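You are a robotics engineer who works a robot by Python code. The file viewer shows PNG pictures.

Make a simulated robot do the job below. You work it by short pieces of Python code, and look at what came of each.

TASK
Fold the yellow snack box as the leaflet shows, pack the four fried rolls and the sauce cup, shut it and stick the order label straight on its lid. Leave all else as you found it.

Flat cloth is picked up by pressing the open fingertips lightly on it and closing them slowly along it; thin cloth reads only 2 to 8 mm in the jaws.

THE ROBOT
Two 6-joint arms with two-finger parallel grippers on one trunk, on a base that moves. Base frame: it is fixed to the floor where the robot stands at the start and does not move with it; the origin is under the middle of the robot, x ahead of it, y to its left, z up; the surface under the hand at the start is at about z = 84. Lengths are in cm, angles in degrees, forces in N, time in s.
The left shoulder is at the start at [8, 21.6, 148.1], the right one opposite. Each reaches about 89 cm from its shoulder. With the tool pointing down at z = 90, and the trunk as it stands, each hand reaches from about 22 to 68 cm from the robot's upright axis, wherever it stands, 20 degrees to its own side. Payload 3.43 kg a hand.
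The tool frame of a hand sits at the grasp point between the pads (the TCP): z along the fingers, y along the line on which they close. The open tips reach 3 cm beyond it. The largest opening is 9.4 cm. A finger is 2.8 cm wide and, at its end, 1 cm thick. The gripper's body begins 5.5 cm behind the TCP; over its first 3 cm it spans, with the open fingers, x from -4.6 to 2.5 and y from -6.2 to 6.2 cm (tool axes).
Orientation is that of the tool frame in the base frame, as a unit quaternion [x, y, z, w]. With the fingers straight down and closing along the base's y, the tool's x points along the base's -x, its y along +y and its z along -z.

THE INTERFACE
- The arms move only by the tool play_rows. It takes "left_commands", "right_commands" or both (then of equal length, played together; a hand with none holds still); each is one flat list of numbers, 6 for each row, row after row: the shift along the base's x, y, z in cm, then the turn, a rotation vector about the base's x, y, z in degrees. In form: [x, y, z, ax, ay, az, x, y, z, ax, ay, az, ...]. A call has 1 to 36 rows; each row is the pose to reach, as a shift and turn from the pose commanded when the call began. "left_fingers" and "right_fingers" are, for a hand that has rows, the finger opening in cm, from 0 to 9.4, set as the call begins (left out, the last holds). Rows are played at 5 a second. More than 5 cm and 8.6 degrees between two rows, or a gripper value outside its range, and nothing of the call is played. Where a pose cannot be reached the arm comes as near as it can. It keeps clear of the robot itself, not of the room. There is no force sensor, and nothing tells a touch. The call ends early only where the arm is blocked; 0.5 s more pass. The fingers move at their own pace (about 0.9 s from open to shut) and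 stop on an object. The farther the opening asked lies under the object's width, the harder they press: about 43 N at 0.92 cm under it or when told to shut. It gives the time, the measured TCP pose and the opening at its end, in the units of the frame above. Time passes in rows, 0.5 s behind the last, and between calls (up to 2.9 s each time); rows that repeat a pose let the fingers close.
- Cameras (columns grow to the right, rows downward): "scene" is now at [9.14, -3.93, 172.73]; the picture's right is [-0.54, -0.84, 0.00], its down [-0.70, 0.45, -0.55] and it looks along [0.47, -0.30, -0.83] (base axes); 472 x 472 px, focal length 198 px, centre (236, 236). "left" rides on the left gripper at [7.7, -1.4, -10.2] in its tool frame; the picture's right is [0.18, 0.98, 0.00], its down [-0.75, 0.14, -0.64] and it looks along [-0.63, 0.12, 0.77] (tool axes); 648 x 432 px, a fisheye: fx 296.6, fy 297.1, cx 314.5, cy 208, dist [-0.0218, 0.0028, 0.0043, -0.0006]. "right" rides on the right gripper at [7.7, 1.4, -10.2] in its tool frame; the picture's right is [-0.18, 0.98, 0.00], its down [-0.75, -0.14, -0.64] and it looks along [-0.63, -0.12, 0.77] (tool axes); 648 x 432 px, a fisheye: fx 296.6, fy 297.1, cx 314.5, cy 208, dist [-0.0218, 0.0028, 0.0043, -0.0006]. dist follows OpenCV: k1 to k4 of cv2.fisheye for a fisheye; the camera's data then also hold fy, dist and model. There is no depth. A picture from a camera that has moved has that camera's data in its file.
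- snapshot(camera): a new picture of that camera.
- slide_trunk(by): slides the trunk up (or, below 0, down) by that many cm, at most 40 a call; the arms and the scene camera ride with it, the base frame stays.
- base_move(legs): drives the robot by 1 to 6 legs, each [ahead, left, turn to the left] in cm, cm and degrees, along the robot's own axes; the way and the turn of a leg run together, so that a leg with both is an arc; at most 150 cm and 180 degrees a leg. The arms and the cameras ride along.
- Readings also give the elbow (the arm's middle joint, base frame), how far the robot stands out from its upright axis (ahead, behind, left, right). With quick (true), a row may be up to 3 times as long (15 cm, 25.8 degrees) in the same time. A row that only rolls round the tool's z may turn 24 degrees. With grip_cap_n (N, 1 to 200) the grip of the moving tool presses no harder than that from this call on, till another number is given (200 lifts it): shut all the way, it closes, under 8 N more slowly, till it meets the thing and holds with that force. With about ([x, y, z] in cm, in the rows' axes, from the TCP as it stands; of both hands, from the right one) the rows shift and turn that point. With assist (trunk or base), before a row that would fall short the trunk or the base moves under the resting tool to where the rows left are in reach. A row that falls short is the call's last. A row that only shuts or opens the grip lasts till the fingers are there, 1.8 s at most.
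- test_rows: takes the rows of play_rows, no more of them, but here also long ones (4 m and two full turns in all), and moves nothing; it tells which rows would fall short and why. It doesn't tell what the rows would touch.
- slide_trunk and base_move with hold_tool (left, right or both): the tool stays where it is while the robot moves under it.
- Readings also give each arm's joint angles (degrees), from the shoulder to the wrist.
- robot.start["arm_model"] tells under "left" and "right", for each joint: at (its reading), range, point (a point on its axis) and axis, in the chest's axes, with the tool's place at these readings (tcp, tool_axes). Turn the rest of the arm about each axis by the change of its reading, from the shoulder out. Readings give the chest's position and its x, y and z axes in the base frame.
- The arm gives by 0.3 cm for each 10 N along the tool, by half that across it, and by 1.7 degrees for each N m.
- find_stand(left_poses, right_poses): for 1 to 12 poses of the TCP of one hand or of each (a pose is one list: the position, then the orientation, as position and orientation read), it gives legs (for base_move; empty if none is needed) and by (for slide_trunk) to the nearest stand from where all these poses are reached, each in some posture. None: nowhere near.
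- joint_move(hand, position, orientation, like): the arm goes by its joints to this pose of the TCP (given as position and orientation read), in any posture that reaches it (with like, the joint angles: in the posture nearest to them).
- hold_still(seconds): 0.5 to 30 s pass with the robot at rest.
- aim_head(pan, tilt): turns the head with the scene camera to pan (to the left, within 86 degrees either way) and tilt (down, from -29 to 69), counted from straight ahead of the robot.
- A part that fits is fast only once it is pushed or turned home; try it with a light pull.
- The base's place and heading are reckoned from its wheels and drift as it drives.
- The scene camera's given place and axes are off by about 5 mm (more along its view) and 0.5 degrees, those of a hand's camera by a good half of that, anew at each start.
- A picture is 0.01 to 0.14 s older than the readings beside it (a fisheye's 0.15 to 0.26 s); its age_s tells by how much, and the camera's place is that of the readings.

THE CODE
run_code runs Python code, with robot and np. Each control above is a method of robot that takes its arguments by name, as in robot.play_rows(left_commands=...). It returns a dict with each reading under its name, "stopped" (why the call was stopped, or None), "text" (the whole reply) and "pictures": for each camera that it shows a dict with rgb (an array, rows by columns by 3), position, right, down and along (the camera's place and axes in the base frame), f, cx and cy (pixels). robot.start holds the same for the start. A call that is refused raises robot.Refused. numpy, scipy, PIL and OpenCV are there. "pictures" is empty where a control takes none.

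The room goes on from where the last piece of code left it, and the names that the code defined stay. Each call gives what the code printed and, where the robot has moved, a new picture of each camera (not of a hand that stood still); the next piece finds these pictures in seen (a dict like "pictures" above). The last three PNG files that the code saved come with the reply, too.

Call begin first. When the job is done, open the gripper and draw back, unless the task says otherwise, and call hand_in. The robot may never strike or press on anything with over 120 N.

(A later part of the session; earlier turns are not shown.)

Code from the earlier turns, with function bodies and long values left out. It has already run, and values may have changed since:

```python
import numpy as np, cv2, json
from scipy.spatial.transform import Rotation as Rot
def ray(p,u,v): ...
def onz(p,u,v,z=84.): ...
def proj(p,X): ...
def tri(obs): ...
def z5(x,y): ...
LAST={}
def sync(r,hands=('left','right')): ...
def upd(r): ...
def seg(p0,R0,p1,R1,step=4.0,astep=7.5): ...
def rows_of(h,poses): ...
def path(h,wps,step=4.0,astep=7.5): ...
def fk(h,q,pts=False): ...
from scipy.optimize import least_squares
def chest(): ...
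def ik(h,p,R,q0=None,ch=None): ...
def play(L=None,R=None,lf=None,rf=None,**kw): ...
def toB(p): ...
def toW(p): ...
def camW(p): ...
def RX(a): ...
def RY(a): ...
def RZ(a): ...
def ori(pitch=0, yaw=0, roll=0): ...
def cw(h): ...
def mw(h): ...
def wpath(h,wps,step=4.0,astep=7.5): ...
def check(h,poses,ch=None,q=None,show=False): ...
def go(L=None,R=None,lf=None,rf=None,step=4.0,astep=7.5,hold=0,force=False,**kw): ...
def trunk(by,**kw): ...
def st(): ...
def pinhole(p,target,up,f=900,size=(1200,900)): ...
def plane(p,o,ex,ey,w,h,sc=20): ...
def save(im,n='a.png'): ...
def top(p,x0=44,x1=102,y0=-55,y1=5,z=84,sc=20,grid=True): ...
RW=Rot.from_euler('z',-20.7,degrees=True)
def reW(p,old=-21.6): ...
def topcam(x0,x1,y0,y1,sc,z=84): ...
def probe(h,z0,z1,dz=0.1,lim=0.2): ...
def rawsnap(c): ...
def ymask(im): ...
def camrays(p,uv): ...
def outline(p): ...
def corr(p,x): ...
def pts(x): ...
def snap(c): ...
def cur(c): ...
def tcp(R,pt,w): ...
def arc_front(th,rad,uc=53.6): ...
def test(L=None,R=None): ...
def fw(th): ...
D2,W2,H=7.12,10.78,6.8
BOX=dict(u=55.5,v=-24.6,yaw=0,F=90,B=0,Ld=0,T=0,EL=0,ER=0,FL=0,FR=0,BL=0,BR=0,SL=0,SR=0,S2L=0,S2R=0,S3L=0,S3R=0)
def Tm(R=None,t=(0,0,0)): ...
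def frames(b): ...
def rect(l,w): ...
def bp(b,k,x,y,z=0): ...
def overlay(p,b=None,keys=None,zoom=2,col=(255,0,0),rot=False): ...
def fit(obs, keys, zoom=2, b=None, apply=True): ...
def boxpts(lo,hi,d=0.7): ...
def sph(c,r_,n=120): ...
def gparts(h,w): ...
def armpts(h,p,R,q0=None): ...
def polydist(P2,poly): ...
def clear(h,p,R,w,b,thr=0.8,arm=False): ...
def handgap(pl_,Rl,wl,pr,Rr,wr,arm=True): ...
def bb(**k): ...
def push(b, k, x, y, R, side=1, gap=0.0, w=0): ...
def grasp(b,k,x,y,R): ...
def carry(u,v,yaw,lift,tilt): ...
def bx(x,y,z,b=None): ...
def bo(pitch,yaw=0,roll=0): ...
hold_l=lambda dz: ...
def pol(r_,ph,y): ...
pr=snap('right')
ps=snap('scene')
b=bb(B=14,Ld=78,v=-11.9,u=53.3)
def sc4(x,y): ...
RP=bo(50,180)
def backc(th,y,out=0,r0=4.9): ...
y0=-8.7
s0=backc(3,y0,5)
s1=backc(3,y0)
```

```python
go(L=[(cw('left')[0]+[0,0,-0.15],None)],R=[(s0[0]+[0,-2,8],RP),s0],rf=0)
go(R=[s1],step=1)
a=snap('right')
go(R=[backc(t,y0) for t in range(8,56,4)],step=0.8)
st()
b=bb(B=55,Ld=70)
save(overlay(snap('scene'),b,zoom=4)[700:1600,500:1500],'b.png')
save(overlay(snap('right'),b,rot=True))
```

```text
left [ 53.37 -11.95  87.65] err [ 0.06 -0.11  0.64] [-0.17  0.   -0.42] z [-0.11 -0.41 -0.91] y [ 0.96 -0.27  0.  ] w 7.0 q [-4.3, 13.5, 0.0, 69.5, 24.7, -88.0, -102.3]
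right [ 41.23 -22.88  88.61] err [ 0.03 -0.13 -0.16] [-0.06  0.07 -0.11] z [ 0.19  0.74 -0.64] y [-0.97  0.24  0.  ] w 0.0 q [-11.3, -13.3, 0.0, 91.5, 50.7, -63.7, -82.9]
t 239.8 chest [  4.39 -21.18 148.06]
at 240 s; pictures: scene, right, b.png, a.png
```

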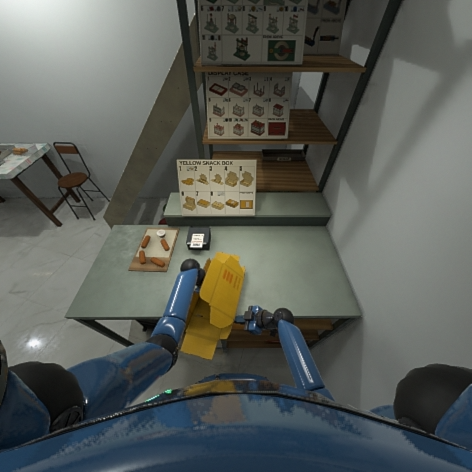

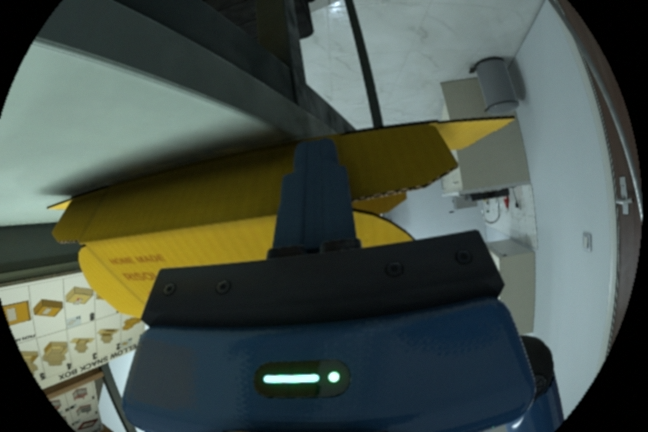

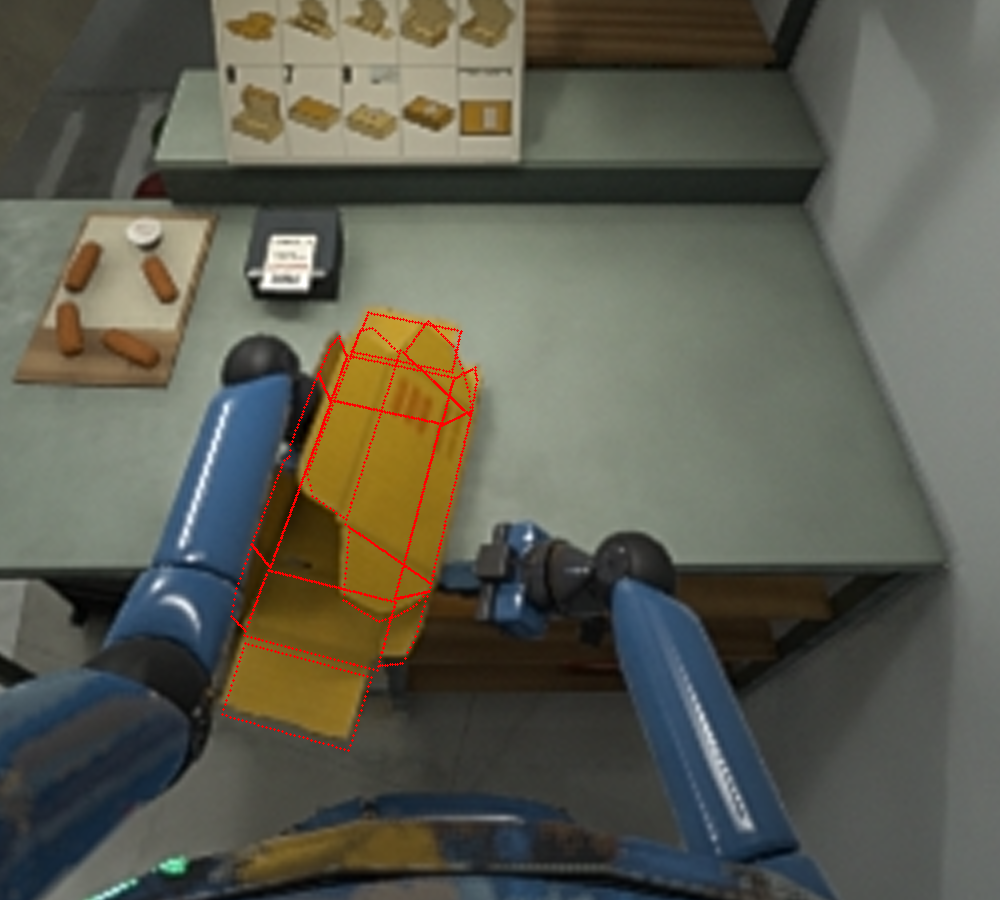

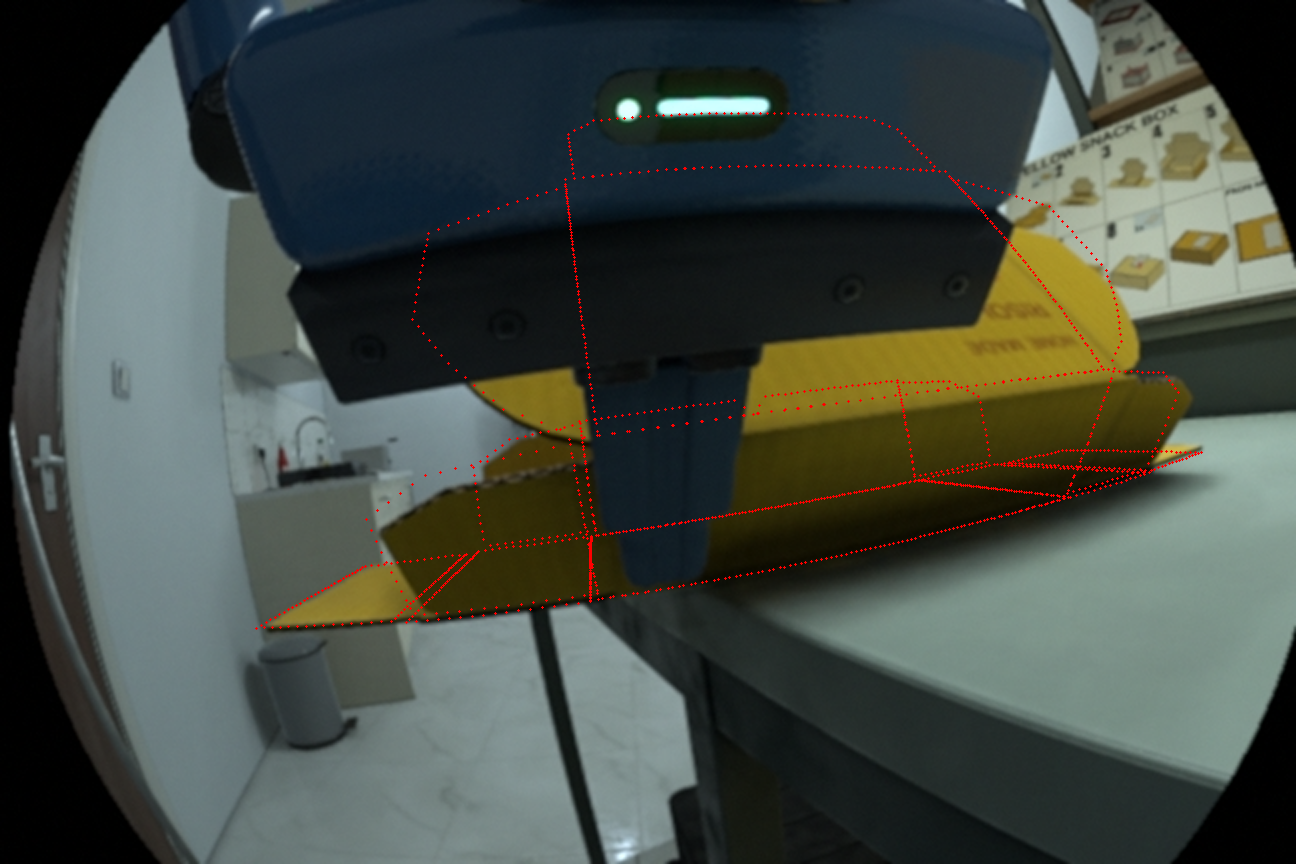

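```python
go(R=[backc(t,y0,r0=np.interp(t,[55,90],[4.9,5.2])) for t in range(58,95,4)],step=0.8)
st()
b=bb(B=90,Ld=25)
save(overlay(snap('scene'),b,zoom=4)[700:1600,500:1500],'b.png')
save(overlay(snap('right'),b,rot=True))
```

```text
left [ 53.56 -11.79  87.72] err [0.25 0.05 0.71] [ 0.19 -0.14 -0.36] z [-0.11 -0.4  -0.91] y [ 0.96 -0.26  0.  ] w 7.03 q [-4.3, 13.7, 0.0, 69.3, 24.4, -88.0, -102.4]
right [ 41.62 -19.79  89.55] err [-0.39 -0.29 -0.65] [-0.79  0.72 -0.07] z [ 0.18  0.73 -0.66] y [-0.97  0.24  0.01] w 0.0 q [-17.9, -11.7, 0.0, 92.6, 47.7, -61.0, -75.2]
t 242.2 chest [  4.53 -21.25 148.09]
at 242 s; pictures: scene, right, b.png, a.png
```

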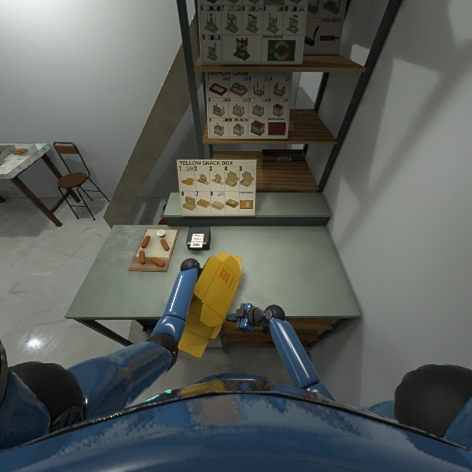

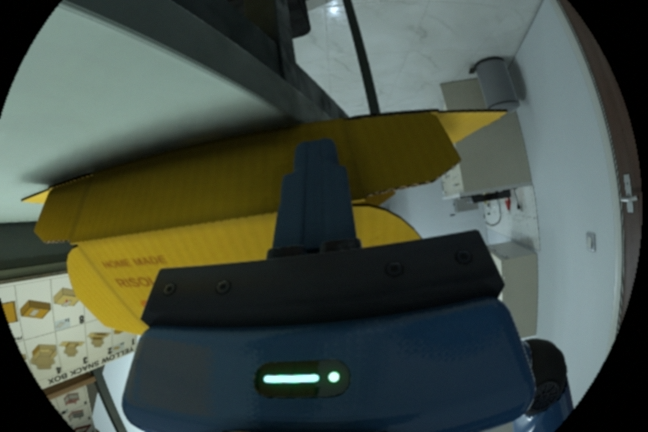

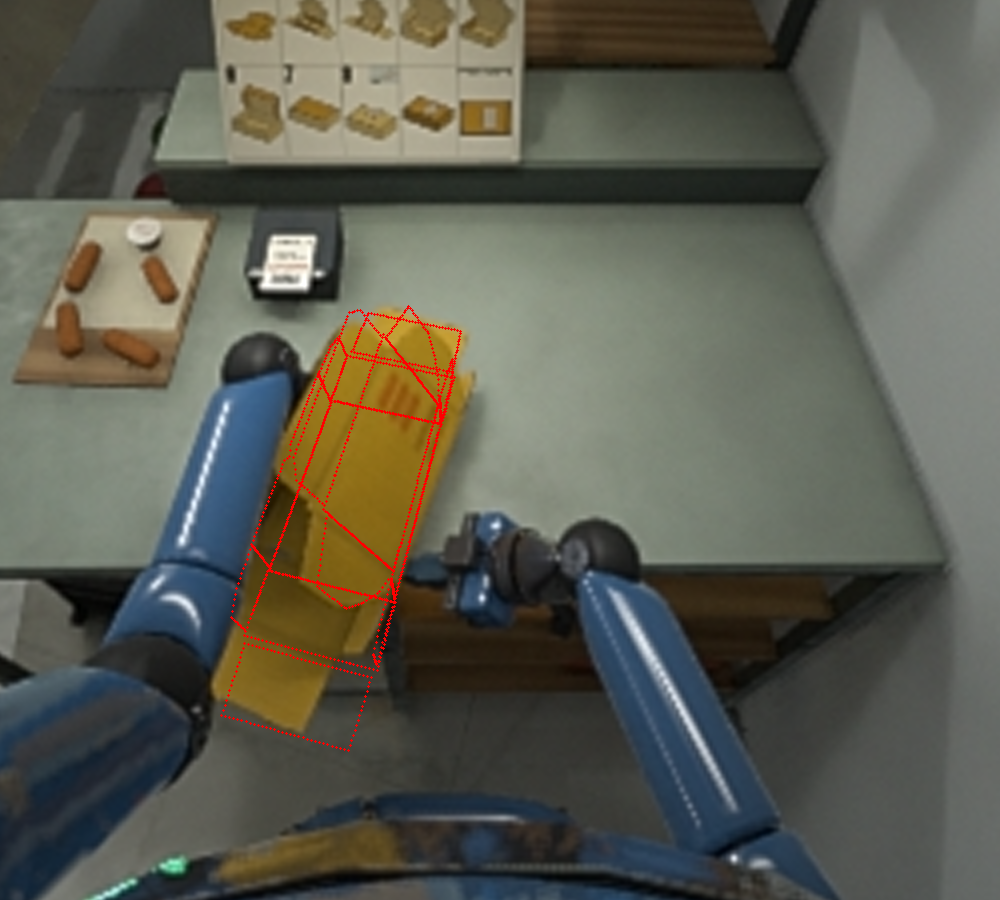

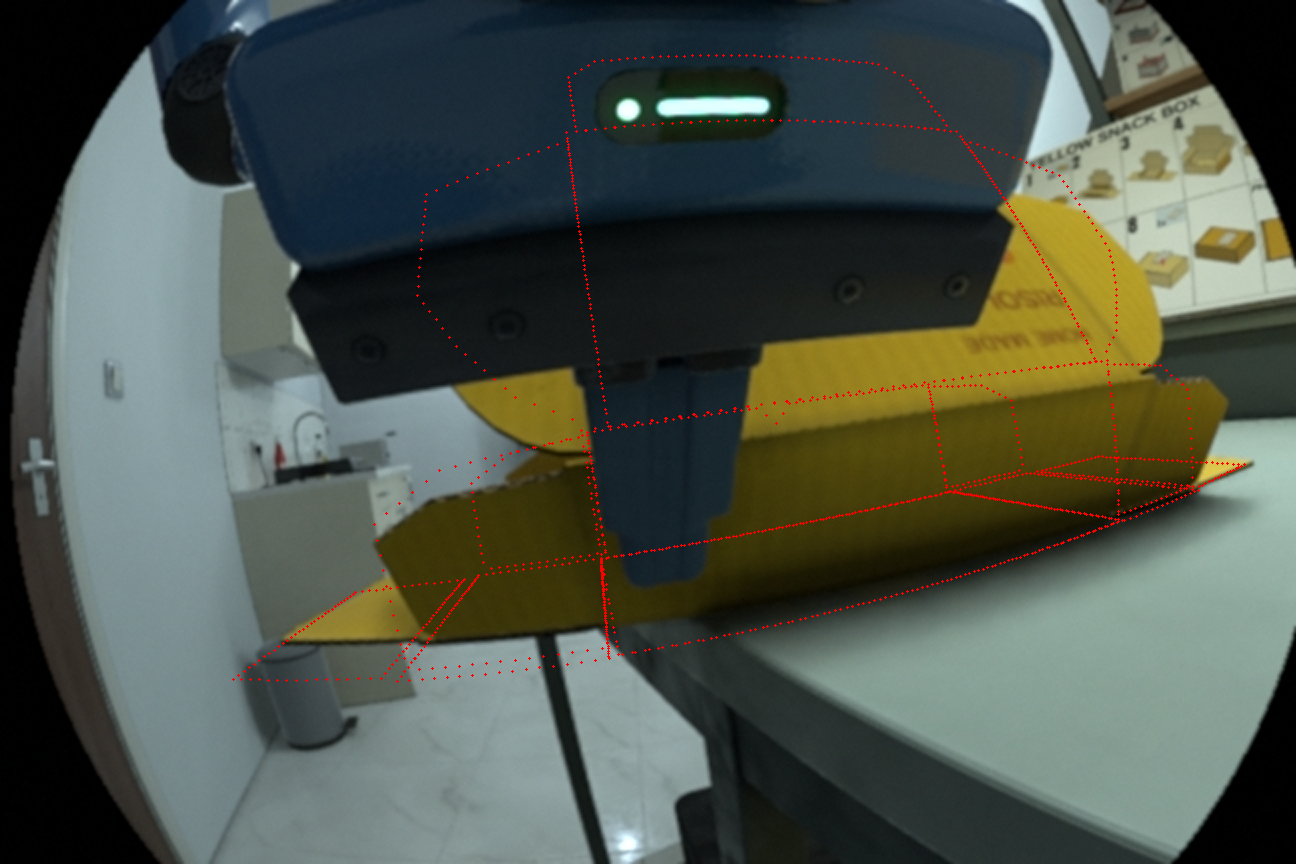

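```python
go(R=[backc(t,y0) for t in (86,78,70,60,50,40,30,20,10)]+[backc(5,y0,5)],step=1.0)
go(R=[([42,-36,94],RP),([46,-44,95],ori(48,70))],rf=9.4)
st()
pr=snap('right');ps=snap('scene')
b=bb(B=25,Ld=80,yaw=-112)
save(overlay(ps,b,zoom=4)[700:1600,500:1500],'b.png')
save(overlay(pr,b))
```

```text
left [ 53.54 -11.81  87.7 ] err [0.23 0.03 0.69] [ 0.04 -0.27 -0.17] z [-0.11 -0.41 -0.91] y [ 0.97 -0.26  0.  ] w 7.03 q [-4.3, 13.6, 0.0, 69.5, 24.5, -87.9, -102.3]
right [ 46.15 -43.9   94.72] err [ 0.15  0.1  -0.28] [-0.05  0.25  0.06] z [ 0.25  0.7  -0.67] y [-0.94  0.34  0.  ] w 9.41 q [27.6, -4.7, 0.0, 95.8, 47.7, -96.9, -94.5]
t 247.8 chest [  4.56 -21.17 148.03]
at 248 s; pictures: scene, right, b.png, a.png
```

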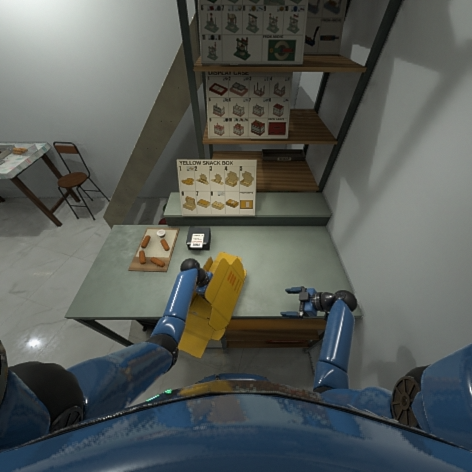

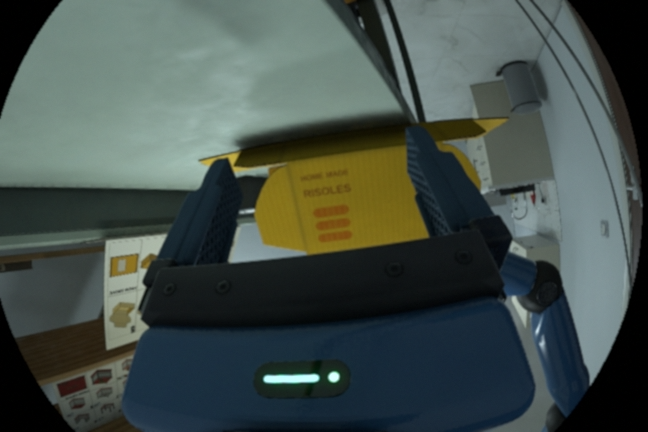

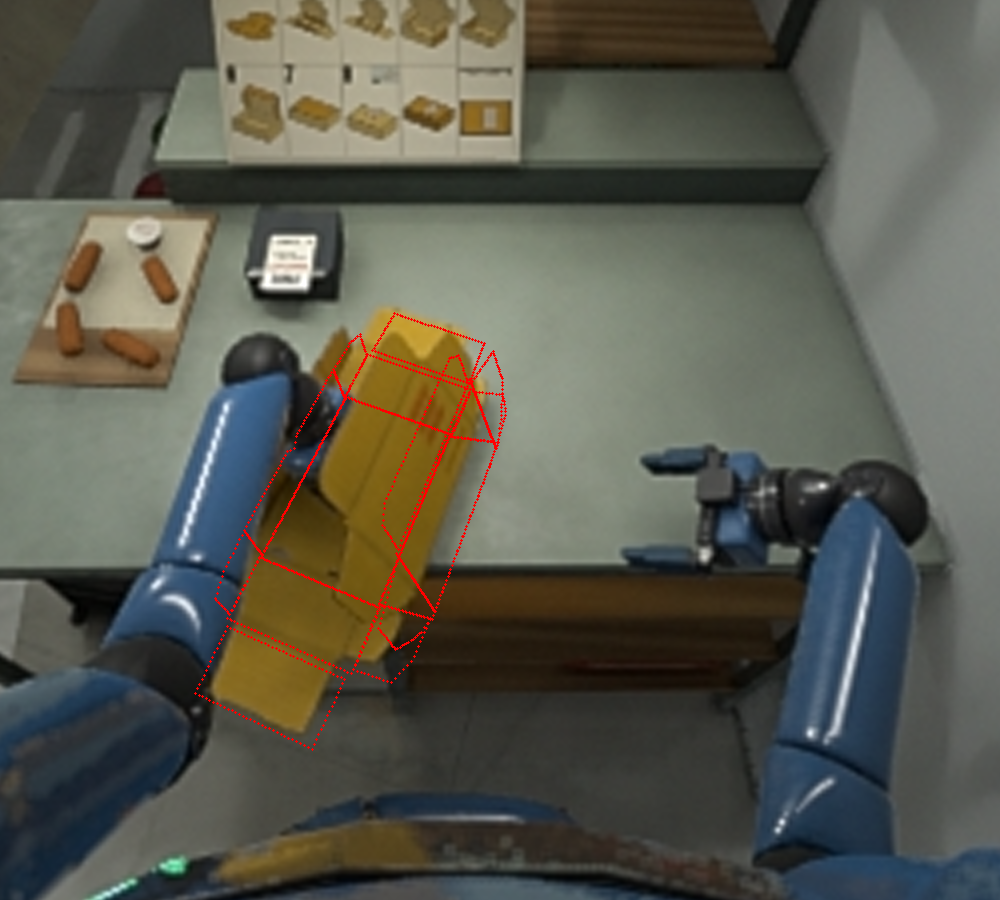

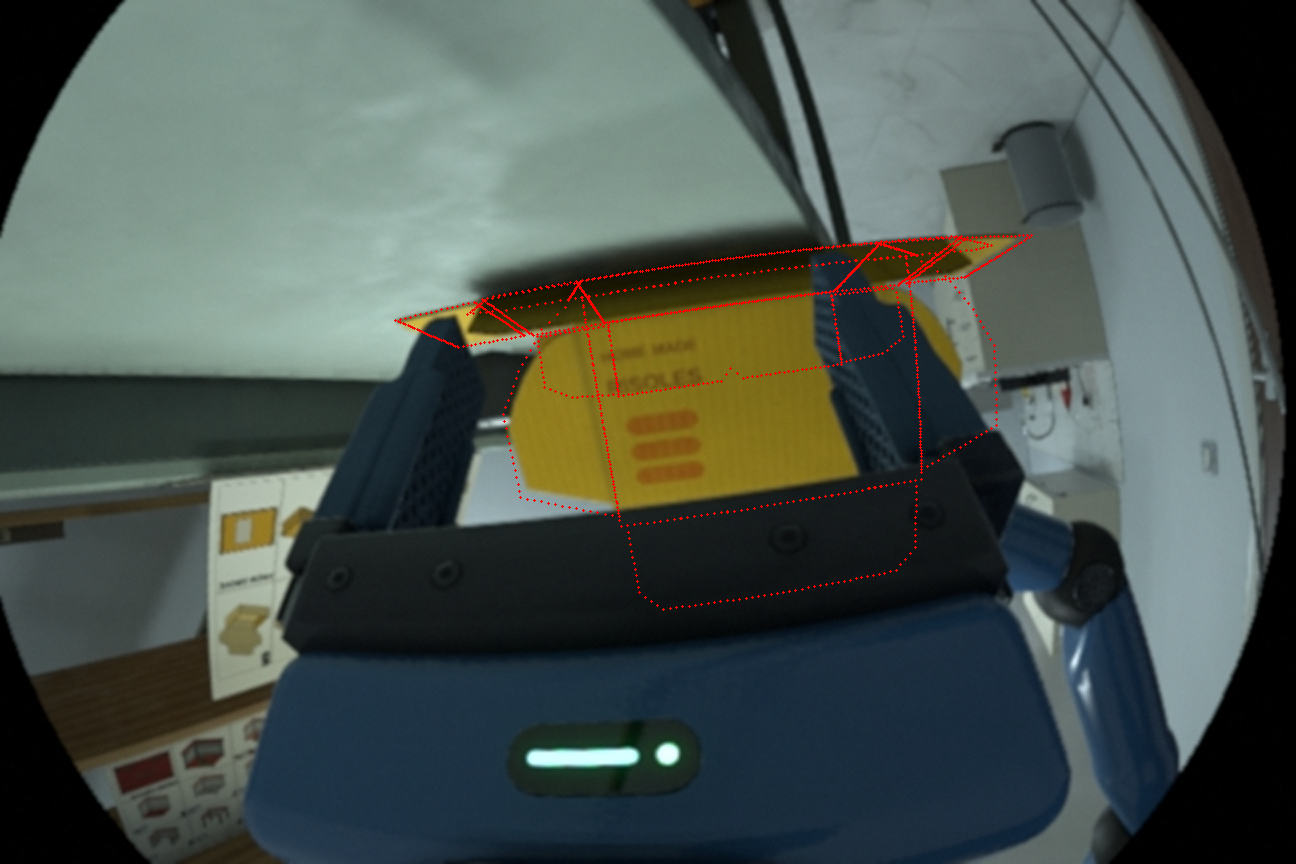

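```python
BOX.update(B=38,Ld=80,yaw=-111,v=-10.7)
fit([(pr,'EL',5.85,-11.3,526,487),(pr,'EL',5.85,-6,510,420),(pr,'ER',5.85,6,962,360),(pr,'S3R',6.55,6.55,1018,236),(pr,'BR',6.7,5,972,262),(pr,'BL',6.7,-5,468,332),(pr,'S3L',6.55,-6.55,398,321),
 (ps,'S3R',6.55,-6.55,*sc4(211,695)),(ps,'S3R',6.55,6.55,*sc4(302,732)),(ps,'S3L',6.55,6.55,*sc4(384,307)),(ps,'T',6.25,-7.9,*sc4(320,485)),(ps,'BR',6.7,5,*sc4(375,660)),(ps,'FL',6.7,5,*sc4(343,327))],['u','v','yaw','B','Ld','F'])
save(overlay(ps,zoom=4)[700:1600,500:1500],'b.png')
p_,R_=cw('left');ax=R_.apply([0,0,-1]);lf_=bx(-1,0,0)-bx(0,0,0)
for d in (0,2,4,6,8,10,12): print(d,clear('left',p_+ax*d+lf_*d*0.15+[0,0,0.8],R_,7,BOX,1.5,arm=True))
```

```text
{'u': 54.05, 'v': -10.72, 'yaw': -110.91, 'B': 33.6, 'Ld': 87.15, 'F': 73.41} res [ 1.4  0.4 -0.8  1.2  0.4 -1.7  0.   1.6  0.7 -0.3 -0.3  0.1 -0.1  2.9 -5.3 -2.9  1.1  0.9 -0.2 -0.1 -0.3 -2.7  1.4  1.4  0.  -0.3]
0 {'f+:base': 0.2, 'f+:table': 0.5, 'f-:base': 0.2, 'f-:table': 0.5}
2 {}
4 {}
6 {}
8 {}
10 {}
12 {}
at 248 s; pictures: b.png
```

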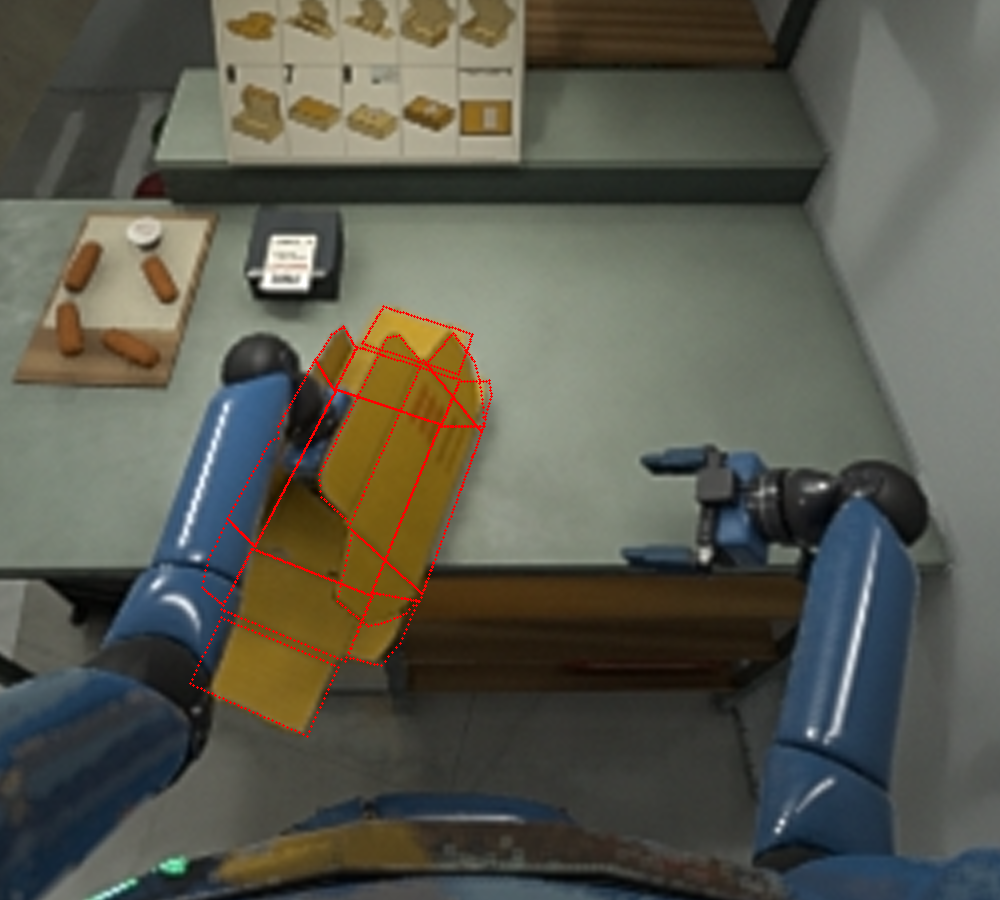

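```python
go(L=[(p_+[0,0,1],R_),(p_+ax*11+lf_*2+[0,0,0.8],R_)],step=1.5)
go(L=[(bx(-11,-2,16),bo(0,90))],lf=9.4)
pl=snap('left');save(overlay(pl));save(overlay(snap('scene'),zoom=4)[700:1600,500:1500],'b.png');st()
```

```text
left [ 55.97   0.25 100.36] err [-0.14 -0.02  0.21] [ 0.23 -0.46 -0.08] z [ 0.01  0.   -1.  ] y [0.36 0.93 0.01] w 9.38 q [0.5, 13.3, 0.0, 96.3, -0.2, -109.1, -20.8]
right [ 46.19 -43.93  94.67] err [ 0.19  0.07 -0.33] [-0.09  0.12 -0.28] z [ 0.26  0.7  -0.67] y [-0.94  0.35  0.  ] w 9.41 q [27.6, -4.7, 0.0, 95.8, 47.6, -96.8, -94.5]
t 252.7 chest [  4.51 -21.17 147.98]
at 253 s; pictures: scene, left, a.png, b.png
```

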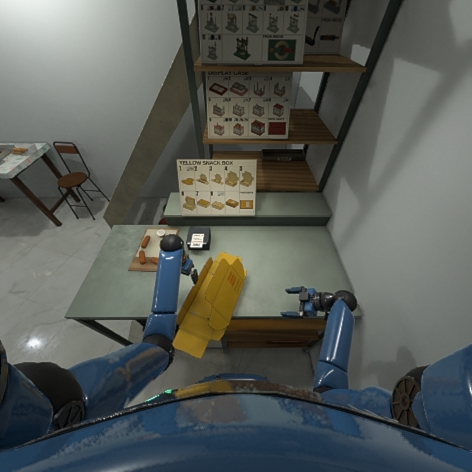

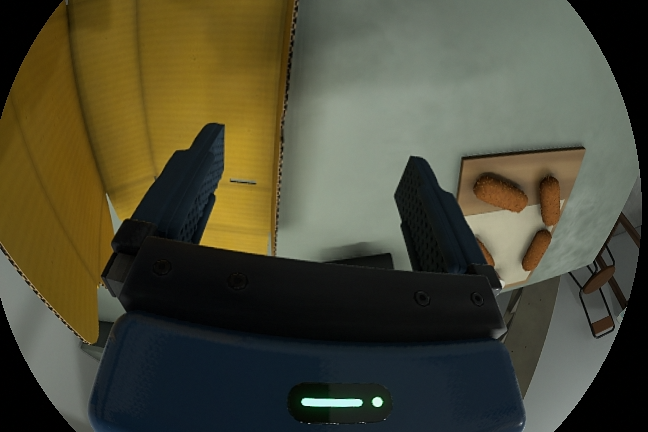

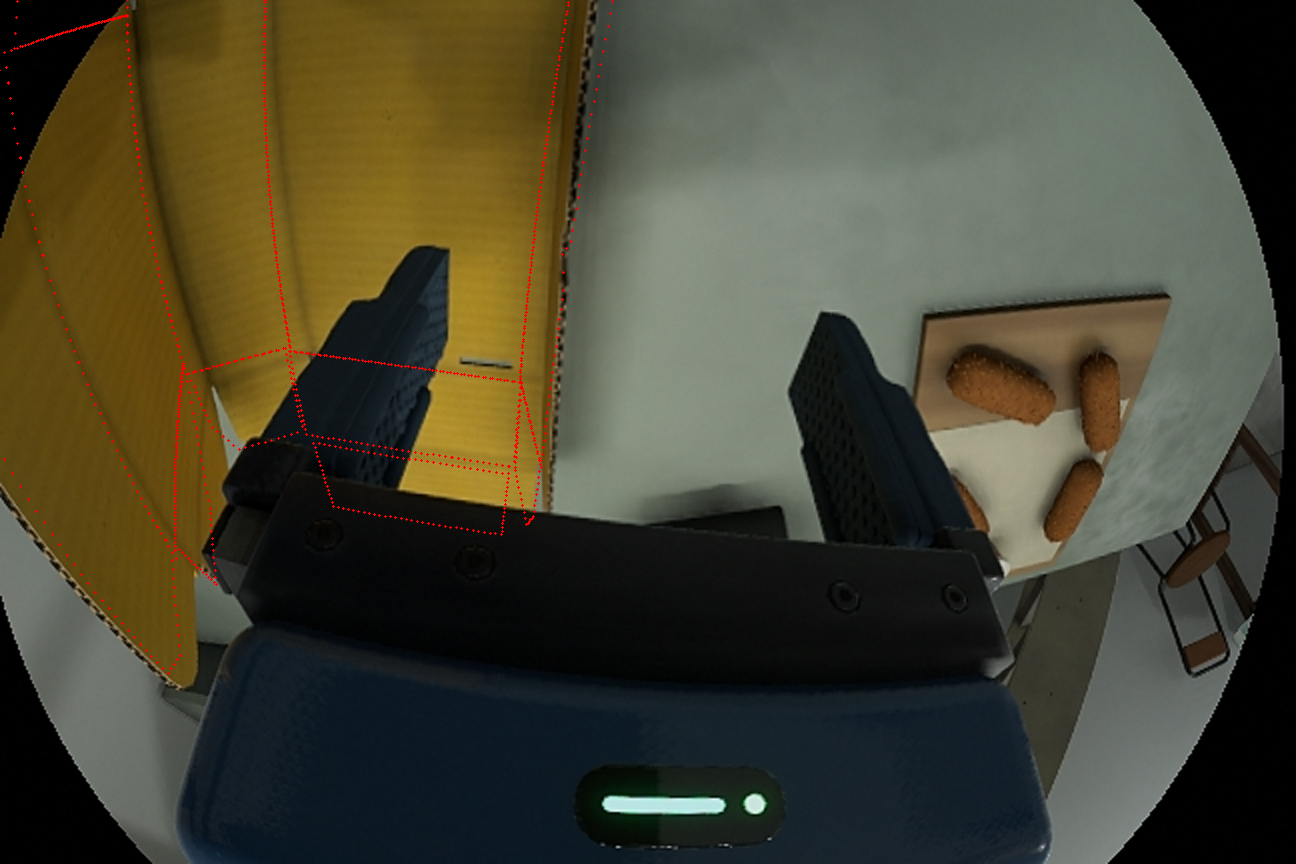

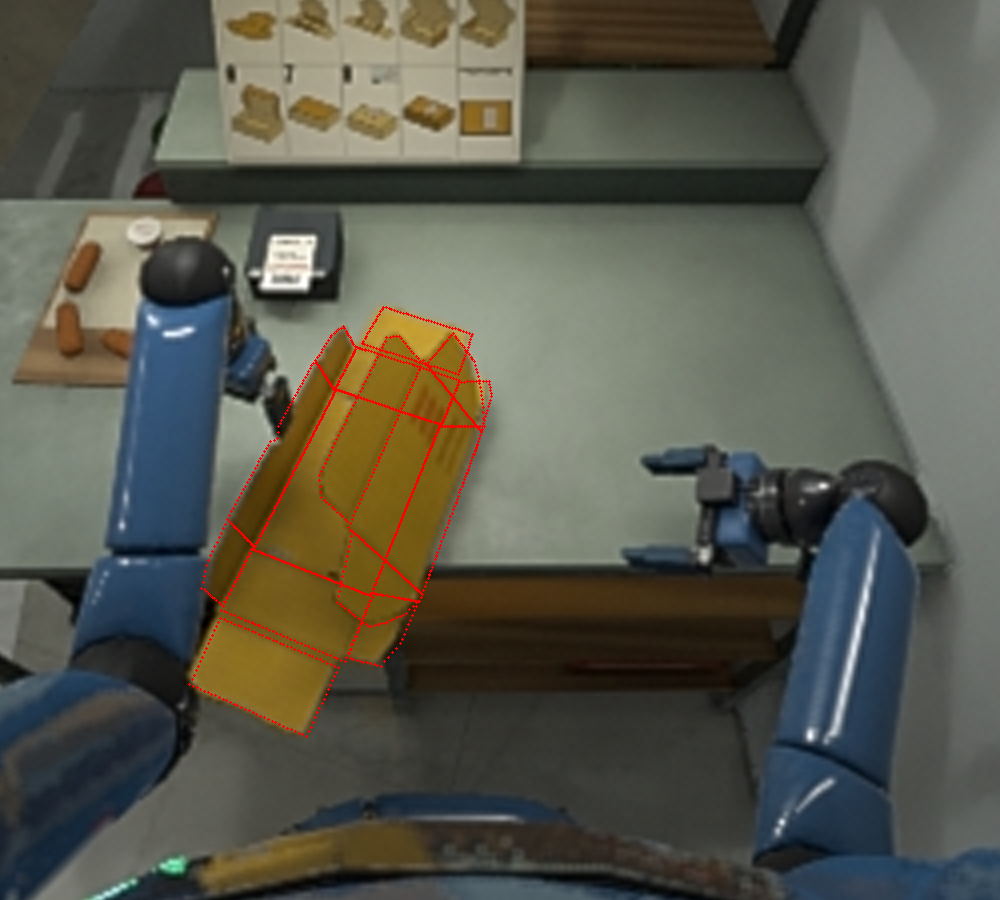

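```python
def fit(obs,keys,zoom=2,b=None,apply=True):
    b=dict(b or BOX)
    def f(x):
        bb_=dict(b);bb_.update(zip(keys,x));fr=frames(bb_);out=[]
        for p,k,a,c,px,py in obs:
            q=(np.array([px,py])+.5)/zoom-.5
            if isinstance(a,tuple):
                L=np.linspace(np.r_[a,0,1],np.r_[c,0,1],60)@fr[k].T;U=proj(p,L[:,:3])
                i=min(np.argmin(np.linalg.norm(U-q,axis=1)),58);d=U[i+1]-U[i];d/=np.linalg.norm(d)
                out.append([d[0]*(q-U[i])[1]-d[1]*(q-U[i])[0]])
            else: out.append(proj(p,(fr[k]@np.array([a,c,0,1]))[:3])[0]-q)
        return np.concatenate(out)
    o=least_squares(f,[b.get(k,84.15) for k in keys],loss='soft_l1',f_scale=2)
    b.update({k:round(float(v),2) for k,v in zip(keys,o.x)});print({k:b[k] for k in keys},'res',np.round(o.fun,1))
    if apply:BOX.update(b)
    return b
FT=((H,-10.48),(H,10.48));BC=((D2,-W2),(D2,W2))
fit([(pl,'base',-2.27,10.2,460,360),(pl,'base',-5.25,10.2,511,366),(pl,'F',*FT,592,5),(pl,'F',*FT,557,400),(pl,'base',*BC,272,20),(pl,'base',*BC,288,300),(pl,'B',H,9.7,212,385),(pl,'B',H,-9.7,135,12),(pl,'T',(6.25,-8),(6.25,8),60,570),
 (pr,'S3R',6.55,6.55,1018,236),(pr,'BR',6.7,5,972,262),(pr,'BL',6.7,-5,468,332),(pr,'S3L',6.55,-6.55,398,321),(pr,'EL',5.85,-11.3,526,487)],['u','v','yaw','B','Ld','F'])
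save(overlay(pl))
```

```text
{'u': 54.25, 'v': -9.91, 'yaw': -108.0, 'B': 31.13, 'Ld': 86.2, 'F': 81.22} res [-0.8  0.8 -0.1  0.3 -0.8  1.1 -0.2  5.5 -5.  -7.4 -0.9  6.6  0.  -0.   0.8 -2.2 -1.6  0.9  1.5  4.8  5.5  1.4  0.7]
at 253 s; pictures: a.png
```

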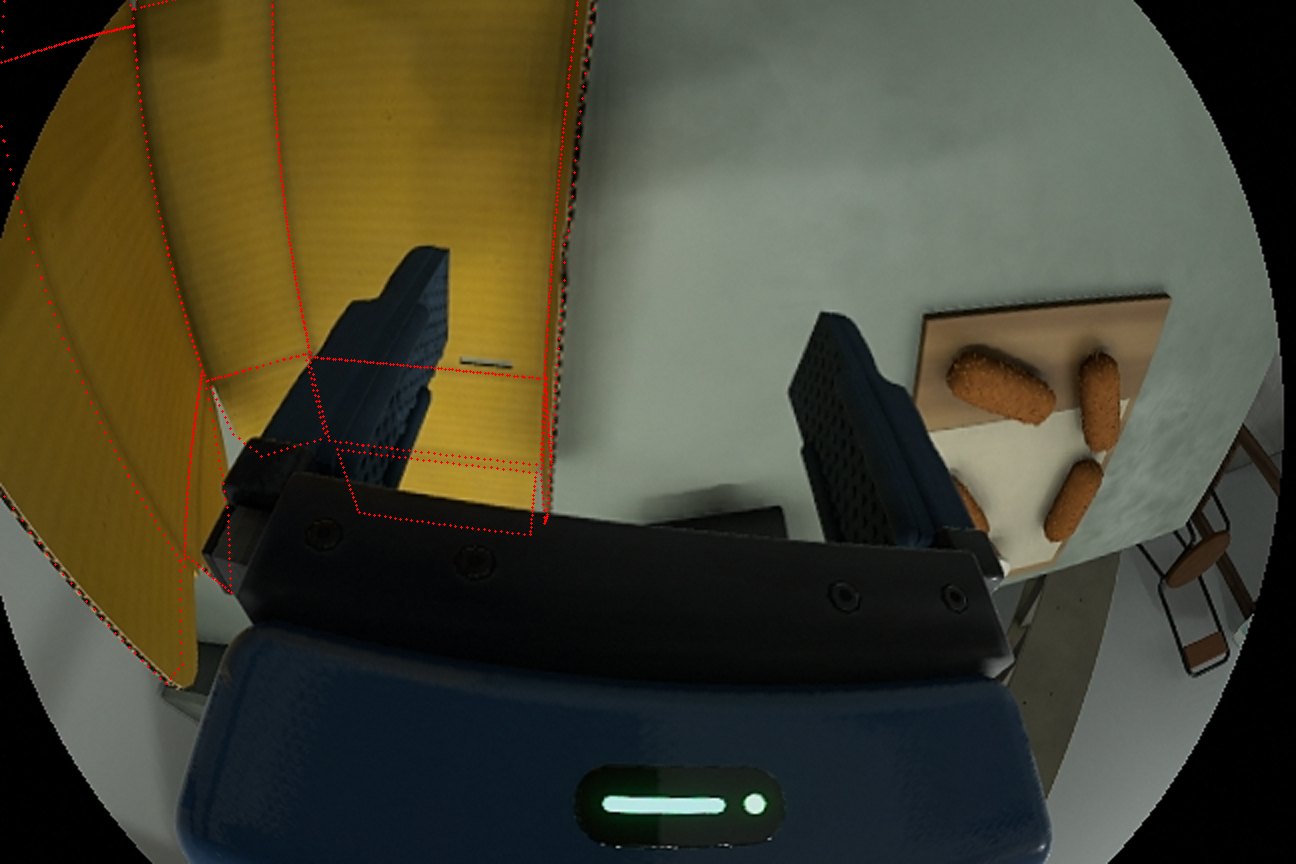

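```python
def carry(u,v,yaw,lift,tilt,r0=5.0):
    b=bb(u=u,v=v,yaw=yaw);c=bp(b,'F',0,0);Rt=RZ(yaw)*RY(-tilt)*RZ(-yaw)
    return (c+Rt.apply(bp(b,'F',r0,0)-c)+[0,0,lift],Rt*RZ(yaw)*RY(-(90-b['F']))*ori(0,90))
u0,v0,y0_=BOX['u'],BOX['v'],BOX['yaw']
g=carry(u0,v0,y0_,0,0);print(clear('left',*g,4,BOX,1.5,arm=True))
go(L=[(g[0]-g[1].apply([0,0,8]),g[1])],lf=4,R=[([50,-58,102],ori(25,60))])
go(L=[g],step=2)
go(L=[g],lf=0,hold=6)
print(LAST['left_grip_width'])
go(L=[carry(u0,v0,y0_,2.5,5),carry(u0,v0,y0_,6,12)],step=0.8,astep=2.5)
wp=[carry(53,-21,y0_,6,12)]+[carry(53+t,-21-t,y0_*(1-t),6,12) for t in np.linspace(0,1,11)[1:]]
go(L=wp,step=1.2,astep=3.5)
go(L=[carry(54,-22,0,2.5,5),carry(54,-22,0,0.05,0)],step=0.7,astep=2.5)
go(L=[(None,None)],lf=4,hold=4)
BOX.update(u=54,v=-22,yaw=0)
go(L=[(cw('left')[0]-cw('left')[1].apply([0,0,7]),None)])
go(L=[([46,-14,99],ori(10,-5))],lf=9.4)
pl=snap('left');save(overlay(pl));save(overlay(snap('scene'),zoom=4)[700:1600,500:1500],'b.png');st()
```

```text
{}
0.68
left [ 45.84 -13.95  99.04] err [-0.16  0.05  0.04] [-0.02 -0.24 -0.17] z [ 0.18 -0.02 -0.98] y [ 0.09  1.   -0.  ] w 9.38 q [-24.7, -3.4, 0.0, 113.7, -3.6, -100.6, 19.3]
right [ 49.8  -58.11 101.98] err [-0.2  -0.11 -0.02] [-0.2   0.15 -0.2 ] z [ 0.21  0.36 -0.91] y [-0.86  0.5   0.  ] w 9.41 q [33.7, 8.9, 0.0, 101.8, 26.5, -110.5, -84.7]
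t 279.9 chest [  4.51 -21.16 147.98]
at 280 s; pictures: scene, right, left, a.png, b.png
```

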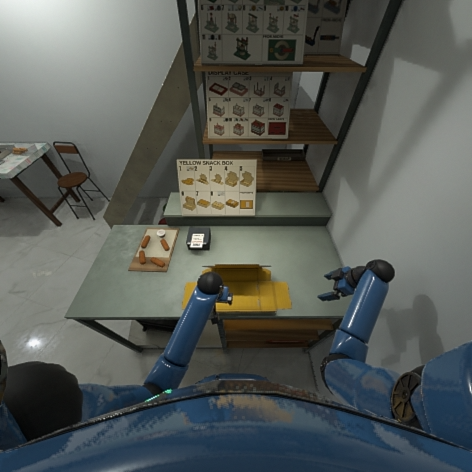

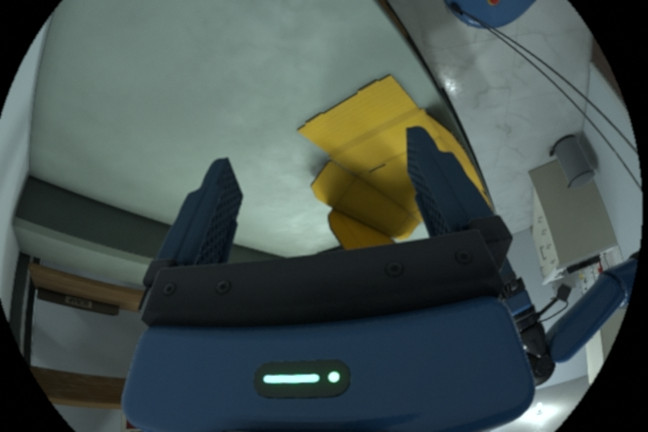

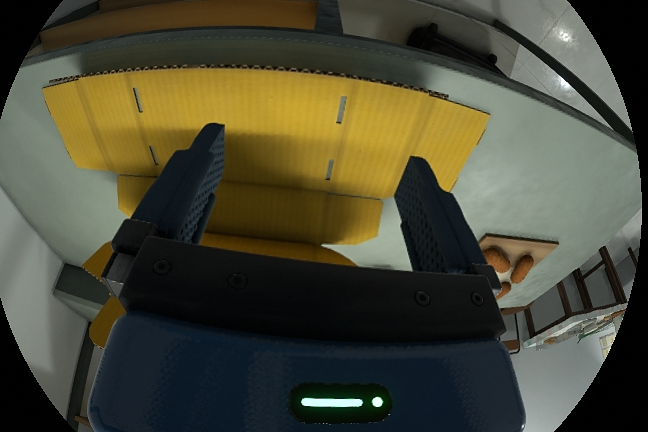

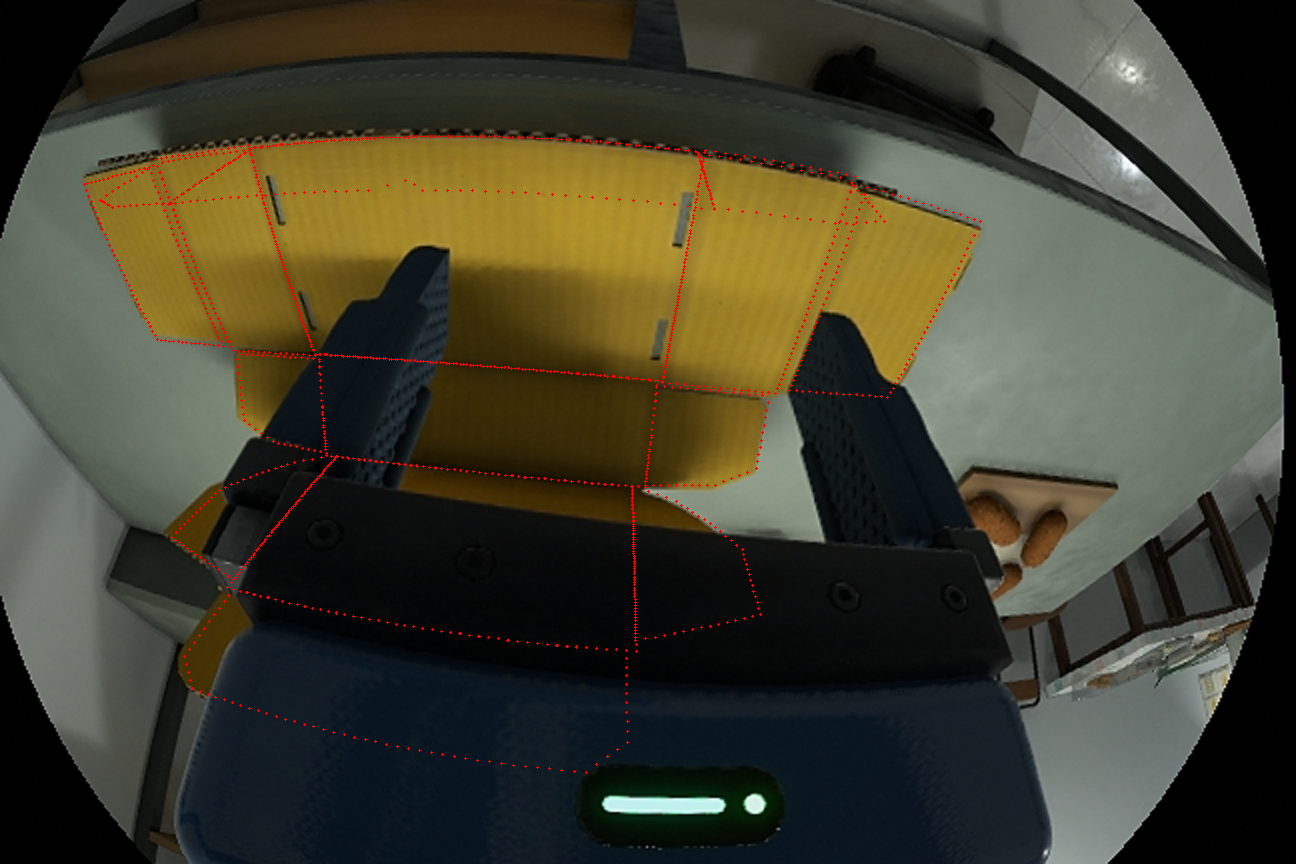

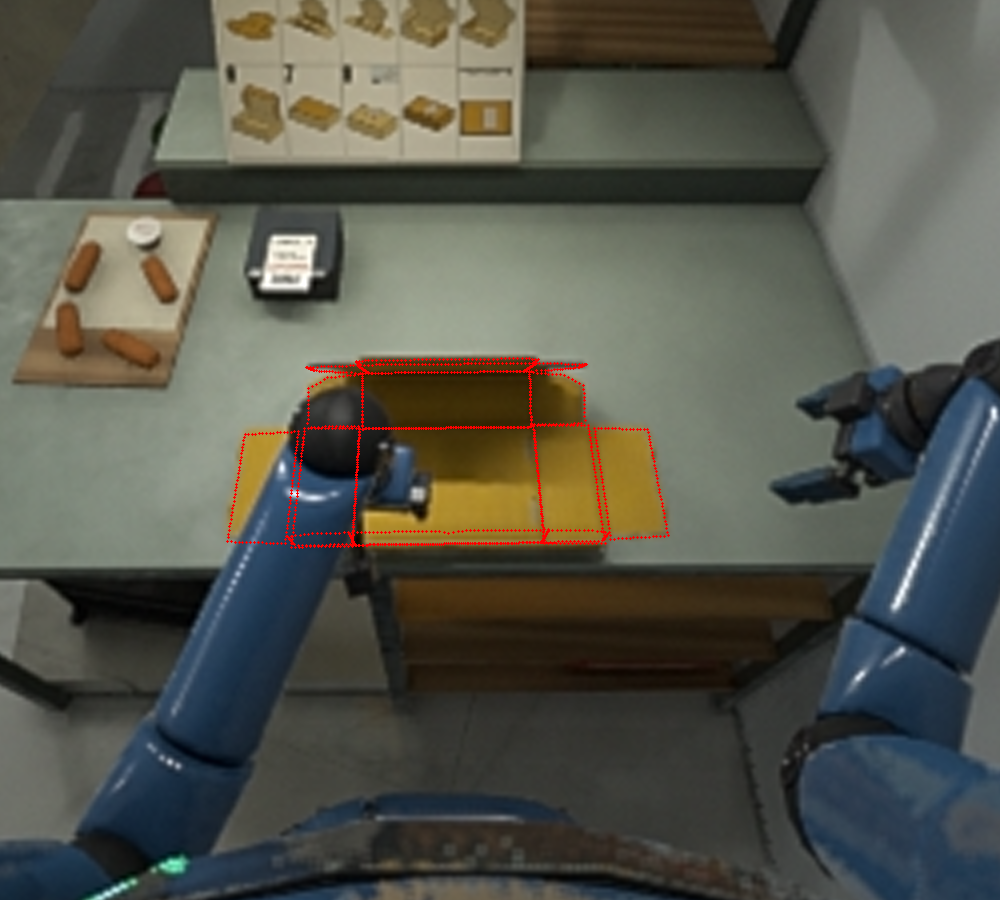

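```python
BOX['F']=67
trunk(-3)
RHL=bo(20,0)
hold_l=lambda dz:(tcp(RHL,[1.4,0,3],bx(-2.3,-1,0.1+dz)),RHL)
def pinchER(b,back=0,a=35):
    M=frames(b)['Ld'];e,yv,n=M[:3,0],M[:3,1],M[:3,2];a=np.radians(a)
    z=np.cos(a)*yv-np.sin(a)*e;y=n;x=np.cross(y,z)
    return (bp(b,'Ld',4.6,-11.0)-back*z,Rot.from_matrix(np.stack([x,y,z],1)))
plan=[(31,117),(45,105),(60,98),(90,94),(115,92),(137,90)]
for B_,A_ in plan:
    b=bb(B=B_,Ld=A_-B_);g=pinchER(b);q,e=ik('right',toB(g[0]),RW*g[1])
    print(B_,np.round(q),round(e,2),clear('right',*g,0.75,b,1,arm=True),clear('left',*hold_l(.3),7,b,1,arm=True),handgap(*hold_l(0),7,*g,.75))
go(L=[hold_l(9),hold_l(0.6)],lf=7,R=[pinchER(BOX,11)])
go(L=[hold_l(-0.45)],step=0.3)
pr=snap('right');save(overlay(pr,rot=False));st()
```

```text
None [-3.33, -21.35, 145.38]
31 [   8.   24.    0.   52.   62.  -75. -130.] 0.0 {'f+:Ld': 0.3, 'f+:ER': 0.3, 'f-:Ld': 0.3, 'f-:ER': 0.3, 'body:ER': 0.2} {'f+:base': 0.3, 'f+:table': 0.6, 'f-:base': 0.3, 'f-:table': 0.6} 9.8
45 [   7.   27.    0.   52.   57.  -82. -117.] 0.0 {'f+:Ld': 0.3, 'f+:ER': 0.3, 'f-:Ld': 0.3, 'f-:ER': 0.3, 'body:ER': 0.2} {'f+:base': 0.3, 'f+:table': 0.6, 'f-:base': 0.3, 'f-:table': 0.6} 10.7
60 [   7.   27.    0.   54.   55.  -87. -108.] 0.0 {'f+:Ld': 0.3, 'f+:ER': 0.3, 'f-:Ld': 0.3, 'f-:ER': 0.3, 'body:ER': 0.2} {'f+:base': 0.3, 'f+:table': 0.6, 'f-:base': 0.3, 'f-:table': 0.6} 9.9
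90 [   8.   22.    0.   64.   55.  -92. -101.] 0.0 {'f+:Ld': 0.3, 'f+:ER': 0.3, 'f-:Ld': 0.3, 'f-:ER': 0.3, 'body:ER': 0.2} {'f+:base': 0.3, 'f+:table': 0.6, 'f-:base': 0.3, 'f-:table': 0.6} 7.3
115 [  8.  18.   0.  69.  55. -94. -99.] 0.0 {'f+:Ld': 0.3, 'f+:ER': 0.3, 'f-:Ld': 0.3, 'f-:ER': 0.3, 'body:ER': 0.2} {'f+:base': 0.3, 'f+:table': 0.6, 'f-:base': 0.3, 'f-:table': 0.6} 4.7
137 [  8.  15.   0.  70.  54. -95. -99.] 0.0 {'f+:Ld': 0.3, 'f+:ER': 0.3, 'f-:Ld': 0.3, 'f-:ER': 0.3, 'body:ER': 0.2} {'f+:base': 0.3, 'f+:table': 0.6, 'f-:base': 0.3, 'f-:table': 0.6} 3.0
left [ 52.02 -22.86  87.52] err [0.03 0.14 0.42] [ 0.1   0.35 -0.1 ] z [ 0.34  0.   -0.94] y [0. 1. 0.] w 7.01 q [-35.1, 6.7, 0.0, 84.8, -11.8, -75.7, 37.0]
right [ 61.56 -41.95  97.3 ] err [-0.37  0.06 -0.06] [-0.13 -0.22  0.06] z [ 0.26  0.82 -0.51] y [-0.89 -0.   -0.46] w 9.41 q [19.2, 18.7, 0.0, 69.9, 59.4, -91.0, -124.7]
t 284.3 chest [  4.38 -21.12 145.39]
at 284 s; pictures: scene, right, left, a.png
```

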